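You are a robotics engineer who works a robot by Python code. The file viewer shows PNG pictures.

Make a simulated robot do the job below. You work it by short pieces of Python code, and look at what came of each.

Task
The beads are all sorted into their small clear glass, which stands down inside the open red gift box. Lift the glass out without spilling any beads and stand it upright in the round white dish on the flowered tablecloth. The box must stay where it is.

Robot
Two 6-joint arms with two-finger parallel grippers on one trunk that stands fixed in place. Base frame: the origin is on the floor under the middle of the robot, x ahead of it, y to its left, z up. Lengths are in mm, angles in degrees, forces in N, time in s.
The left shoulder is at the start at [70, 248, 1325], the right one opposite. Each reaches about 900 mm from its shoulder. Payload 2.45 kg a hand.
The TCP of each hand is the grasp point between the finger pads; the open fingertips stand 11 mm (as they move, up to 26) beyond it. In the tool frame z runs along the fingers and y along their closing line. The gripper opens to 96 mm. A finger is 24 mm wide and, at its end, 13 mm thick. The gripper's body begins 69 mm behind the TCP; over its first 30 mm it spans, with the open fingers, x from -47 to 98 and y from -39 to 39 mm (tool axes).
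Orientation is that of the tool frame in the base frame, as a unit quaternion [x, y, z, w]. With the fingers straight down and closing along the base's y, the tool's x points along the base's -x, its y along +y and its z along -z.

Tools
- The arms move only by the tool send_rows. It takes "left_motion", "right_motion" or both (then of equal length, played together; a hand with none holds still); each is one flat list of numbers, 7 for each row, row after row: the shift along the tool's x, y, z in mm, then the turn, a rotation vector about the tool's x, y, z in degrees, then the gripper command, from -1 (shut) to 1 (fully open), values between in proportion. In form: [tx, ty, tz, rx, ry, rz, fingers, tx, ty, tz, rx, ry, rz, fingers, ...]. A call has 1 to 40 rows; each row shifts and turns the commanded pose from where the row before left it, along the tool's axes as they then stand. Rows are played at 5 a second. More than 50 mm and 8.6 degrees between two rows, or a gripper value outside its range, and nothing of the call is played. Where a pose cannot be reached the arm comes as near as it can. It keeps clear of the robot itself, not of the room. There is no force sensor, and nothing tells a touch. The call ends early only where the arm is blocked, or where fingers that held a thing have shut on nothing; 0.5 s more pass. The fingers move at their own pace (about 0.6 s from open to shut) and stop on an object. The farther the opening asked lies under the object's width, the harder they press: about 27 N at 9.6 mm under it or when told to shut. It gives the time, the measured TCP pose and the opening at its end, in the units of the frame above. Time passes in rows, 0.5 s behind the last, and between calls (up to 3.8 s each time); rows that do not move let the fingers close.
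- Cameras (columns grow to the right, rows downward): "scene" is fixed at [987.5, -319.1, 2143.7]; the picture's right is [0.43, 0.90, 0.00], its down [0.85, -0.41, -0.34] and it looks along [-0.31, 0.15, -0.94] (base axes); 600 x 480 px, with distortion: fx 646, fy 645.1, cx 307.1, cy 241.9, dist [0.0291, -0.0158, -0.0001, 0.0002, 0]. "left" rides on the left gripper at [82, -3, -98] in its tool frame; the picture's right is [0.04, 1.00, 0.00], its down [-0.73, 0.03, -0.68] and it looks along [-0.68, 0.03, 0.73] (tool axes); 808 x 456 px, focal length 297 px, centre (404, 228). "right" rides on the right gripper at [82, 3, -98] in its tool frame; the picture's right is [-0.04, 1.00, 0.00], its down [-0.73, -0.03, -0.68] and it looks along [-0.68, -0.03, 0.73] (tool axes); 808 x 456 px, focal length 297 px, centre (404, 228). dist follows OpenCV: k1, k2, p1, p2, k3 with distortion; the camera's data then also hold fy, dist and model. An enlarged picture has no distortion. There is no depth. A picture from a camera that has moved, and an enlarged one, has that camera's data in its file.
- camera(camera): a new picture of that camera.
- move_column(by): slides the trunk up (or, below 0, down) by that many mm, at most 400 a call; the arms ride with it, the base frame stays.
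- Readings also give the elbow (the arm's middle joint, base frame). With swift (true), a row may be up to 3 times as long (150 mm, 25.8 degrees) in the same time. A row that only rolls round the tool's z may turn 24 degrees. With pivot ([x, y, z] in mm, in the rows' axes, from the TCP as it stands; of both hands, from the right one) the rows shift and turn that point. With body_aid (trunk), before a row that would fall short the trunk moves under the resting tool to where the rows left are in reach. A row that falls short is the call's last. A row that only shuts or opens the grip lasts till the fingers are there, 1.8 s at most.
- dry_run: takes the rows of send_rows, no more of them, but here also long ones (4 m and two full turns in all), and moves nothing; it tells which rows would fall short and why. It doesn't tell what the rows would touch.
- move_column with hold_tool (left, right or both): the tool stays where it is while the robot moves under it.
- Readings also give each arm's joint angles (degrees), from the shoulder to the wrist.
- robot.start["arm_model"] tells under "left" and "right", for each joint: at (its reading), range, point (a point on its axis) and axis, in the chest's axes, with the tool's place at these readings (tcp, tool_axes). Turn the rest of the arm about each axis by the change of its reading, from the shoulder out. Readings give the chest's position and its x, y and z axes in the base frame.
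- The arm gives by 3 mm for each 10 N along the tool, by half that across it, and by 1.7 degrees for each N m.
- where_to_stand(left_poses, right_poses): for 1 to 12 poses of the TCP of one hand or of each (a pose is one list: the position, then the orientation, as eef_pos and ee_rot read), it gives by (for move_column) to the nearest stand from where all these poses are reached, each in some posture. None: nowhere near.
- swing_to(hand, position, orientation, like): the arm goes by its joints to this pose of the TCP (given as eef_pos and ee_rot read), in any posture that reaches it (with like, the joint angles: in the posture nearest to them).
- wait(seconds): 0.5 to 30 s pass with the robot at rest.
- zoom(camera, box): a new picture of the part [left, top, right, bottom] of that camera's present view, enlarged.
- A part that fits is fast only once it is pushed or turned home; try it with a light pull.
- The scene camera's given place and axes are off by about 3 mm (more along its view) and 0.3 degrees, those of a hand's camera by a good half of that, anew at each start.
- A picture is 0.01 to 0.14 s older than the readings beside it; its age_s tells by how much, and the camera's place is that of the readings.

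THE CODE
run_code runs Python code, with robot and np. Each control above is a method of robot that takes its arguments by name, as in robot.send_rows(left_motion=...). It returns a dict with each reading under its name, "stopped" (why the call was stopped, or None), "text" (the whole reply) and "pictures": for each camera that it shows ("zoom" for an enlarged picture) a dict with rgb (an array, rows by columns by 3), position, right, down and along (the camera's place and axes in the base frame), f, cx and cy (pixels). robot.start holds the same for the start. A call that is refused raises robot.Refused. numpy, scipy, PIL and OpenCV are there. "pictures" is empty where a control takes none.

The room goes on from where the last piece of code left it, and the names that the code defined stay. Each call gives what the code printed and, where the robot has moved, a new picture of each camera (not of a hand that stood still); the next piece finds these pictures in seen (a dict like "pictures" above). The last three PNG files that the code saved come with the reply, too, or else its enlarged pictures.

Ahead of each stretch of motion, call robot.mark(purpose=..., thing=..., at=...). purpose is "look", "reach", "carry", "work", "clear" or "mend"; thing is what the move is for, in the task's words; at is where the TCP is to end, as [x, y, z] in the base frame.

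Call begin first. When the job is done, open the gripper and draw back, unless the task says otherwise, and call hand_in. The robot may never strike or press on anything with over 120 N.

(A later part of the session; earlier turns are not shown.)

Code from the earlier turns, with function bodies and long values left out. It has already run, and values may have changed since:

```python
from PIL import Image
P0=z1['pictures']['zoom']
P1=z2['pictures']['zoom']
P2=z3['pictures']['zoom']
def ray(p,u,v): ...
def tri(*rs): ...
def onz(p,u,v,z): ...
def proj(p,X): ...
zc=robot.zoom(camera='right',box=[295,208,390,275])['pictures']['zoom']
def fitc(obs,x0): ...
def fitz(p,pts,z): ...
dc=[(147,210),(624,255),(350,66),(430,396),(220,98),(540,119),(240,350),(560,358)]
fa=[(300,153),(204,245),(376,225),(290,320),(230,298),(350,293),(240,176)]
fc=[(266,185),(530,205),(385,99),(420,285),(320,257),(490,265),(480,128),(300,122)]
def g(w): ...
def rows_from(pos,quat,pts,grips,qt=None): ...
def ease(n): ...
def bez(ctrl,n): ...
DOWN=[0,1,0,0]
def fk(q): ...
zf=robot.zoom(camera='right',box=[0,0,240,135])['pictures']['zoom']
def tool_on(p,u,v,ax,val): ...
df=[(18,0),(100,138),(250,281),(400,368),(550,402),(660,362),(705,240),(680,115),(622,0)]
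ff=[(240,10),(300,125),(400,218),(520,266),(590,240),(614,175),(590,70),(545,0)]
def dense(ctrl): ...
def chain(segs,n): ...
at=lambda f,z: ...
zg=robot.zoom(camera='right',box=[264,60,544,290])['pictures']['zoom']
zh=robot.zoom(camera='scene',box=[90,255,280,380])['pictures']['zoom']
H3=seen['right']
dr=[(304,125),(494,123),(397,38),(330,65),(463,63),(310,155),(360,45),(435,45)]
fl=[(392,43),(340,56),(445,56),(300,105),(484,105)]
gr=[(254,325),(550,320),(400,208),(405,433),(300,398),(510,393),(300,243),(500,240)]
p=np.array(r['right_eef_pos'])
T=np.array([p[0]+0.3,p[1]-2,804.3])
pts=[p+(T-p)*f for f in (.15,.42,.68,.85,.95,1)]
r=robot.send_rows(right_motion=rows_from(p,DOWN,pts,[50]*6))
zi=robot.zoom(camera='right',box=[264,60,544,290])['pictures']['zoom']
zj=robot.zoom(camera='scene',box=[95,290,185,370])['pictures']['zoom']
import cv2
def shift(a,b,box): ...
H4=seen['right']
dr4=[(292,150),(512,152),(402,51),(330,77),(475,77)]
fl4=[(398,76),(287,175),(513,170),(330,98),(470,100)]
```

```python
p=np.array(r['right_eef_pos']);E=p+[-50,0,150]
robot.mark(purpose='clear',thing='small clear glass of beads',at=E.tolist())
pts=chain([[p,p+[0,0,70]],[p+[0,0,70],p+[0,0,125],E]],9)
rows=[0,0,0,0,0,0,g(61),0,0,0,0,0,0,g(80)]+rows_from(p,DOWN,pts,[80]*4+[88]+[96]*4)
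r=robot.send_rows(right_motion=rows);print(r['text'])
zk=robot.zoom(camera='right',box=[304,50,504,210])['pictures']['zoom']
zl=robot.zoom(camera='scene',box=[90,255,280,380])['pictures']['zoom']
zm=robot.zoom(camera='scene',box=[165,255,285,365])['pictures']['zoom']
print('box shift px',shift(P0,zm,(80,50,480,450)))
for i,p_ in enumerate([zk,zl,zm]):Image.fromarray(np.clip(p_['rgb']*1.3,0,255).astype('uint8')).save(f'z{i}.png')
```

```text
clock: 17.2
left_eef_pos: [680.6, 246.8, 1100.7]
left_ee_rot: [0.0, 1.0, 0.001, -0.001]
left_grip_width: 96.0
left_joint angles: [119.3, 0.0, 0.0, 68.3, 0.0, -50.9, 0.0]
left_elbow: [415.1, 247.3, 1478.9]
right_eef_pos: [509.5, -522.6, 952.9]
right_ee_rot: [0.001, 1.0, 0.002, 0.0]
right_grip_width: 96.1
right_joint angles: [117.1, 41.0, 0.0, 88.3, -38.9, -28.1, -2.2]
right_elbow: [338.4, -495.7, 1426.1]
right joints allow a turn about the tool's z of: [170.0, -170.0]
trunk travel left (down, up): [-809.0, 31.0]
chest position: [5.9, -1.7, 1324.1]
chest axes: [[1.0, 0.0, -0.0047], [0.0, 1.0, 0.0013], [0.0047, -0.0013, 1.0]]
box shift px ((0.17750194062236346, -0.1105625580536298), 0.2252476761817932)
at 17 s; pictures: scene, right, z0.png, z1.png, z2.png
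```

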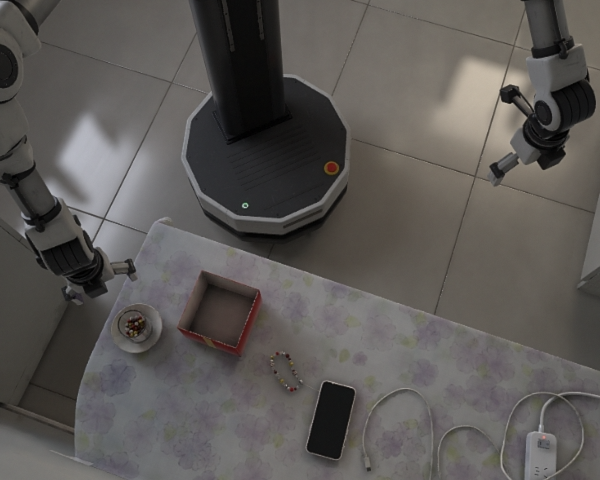

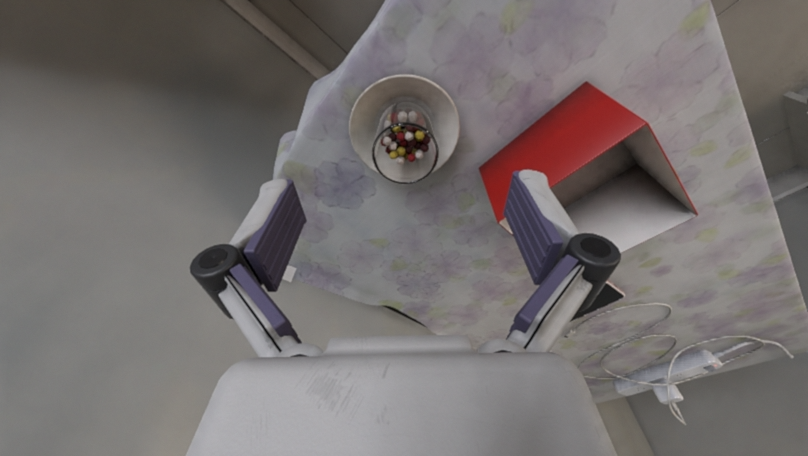

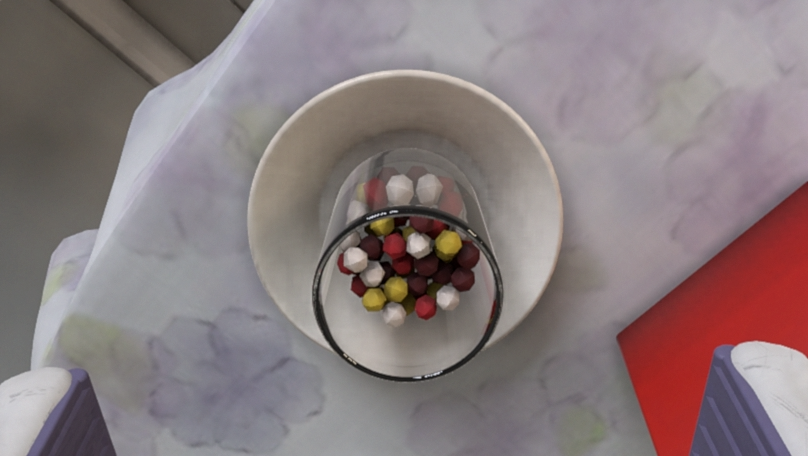

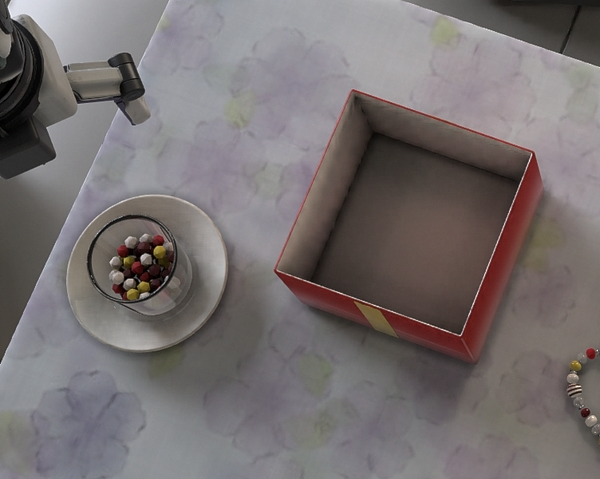

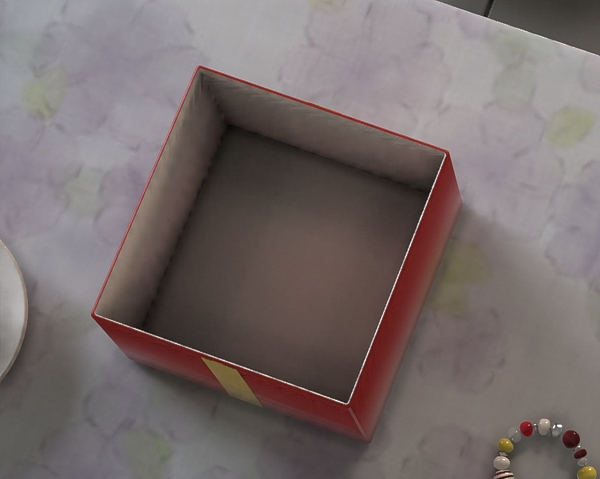

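Request:
hand_in()

```text
Handed in.
```

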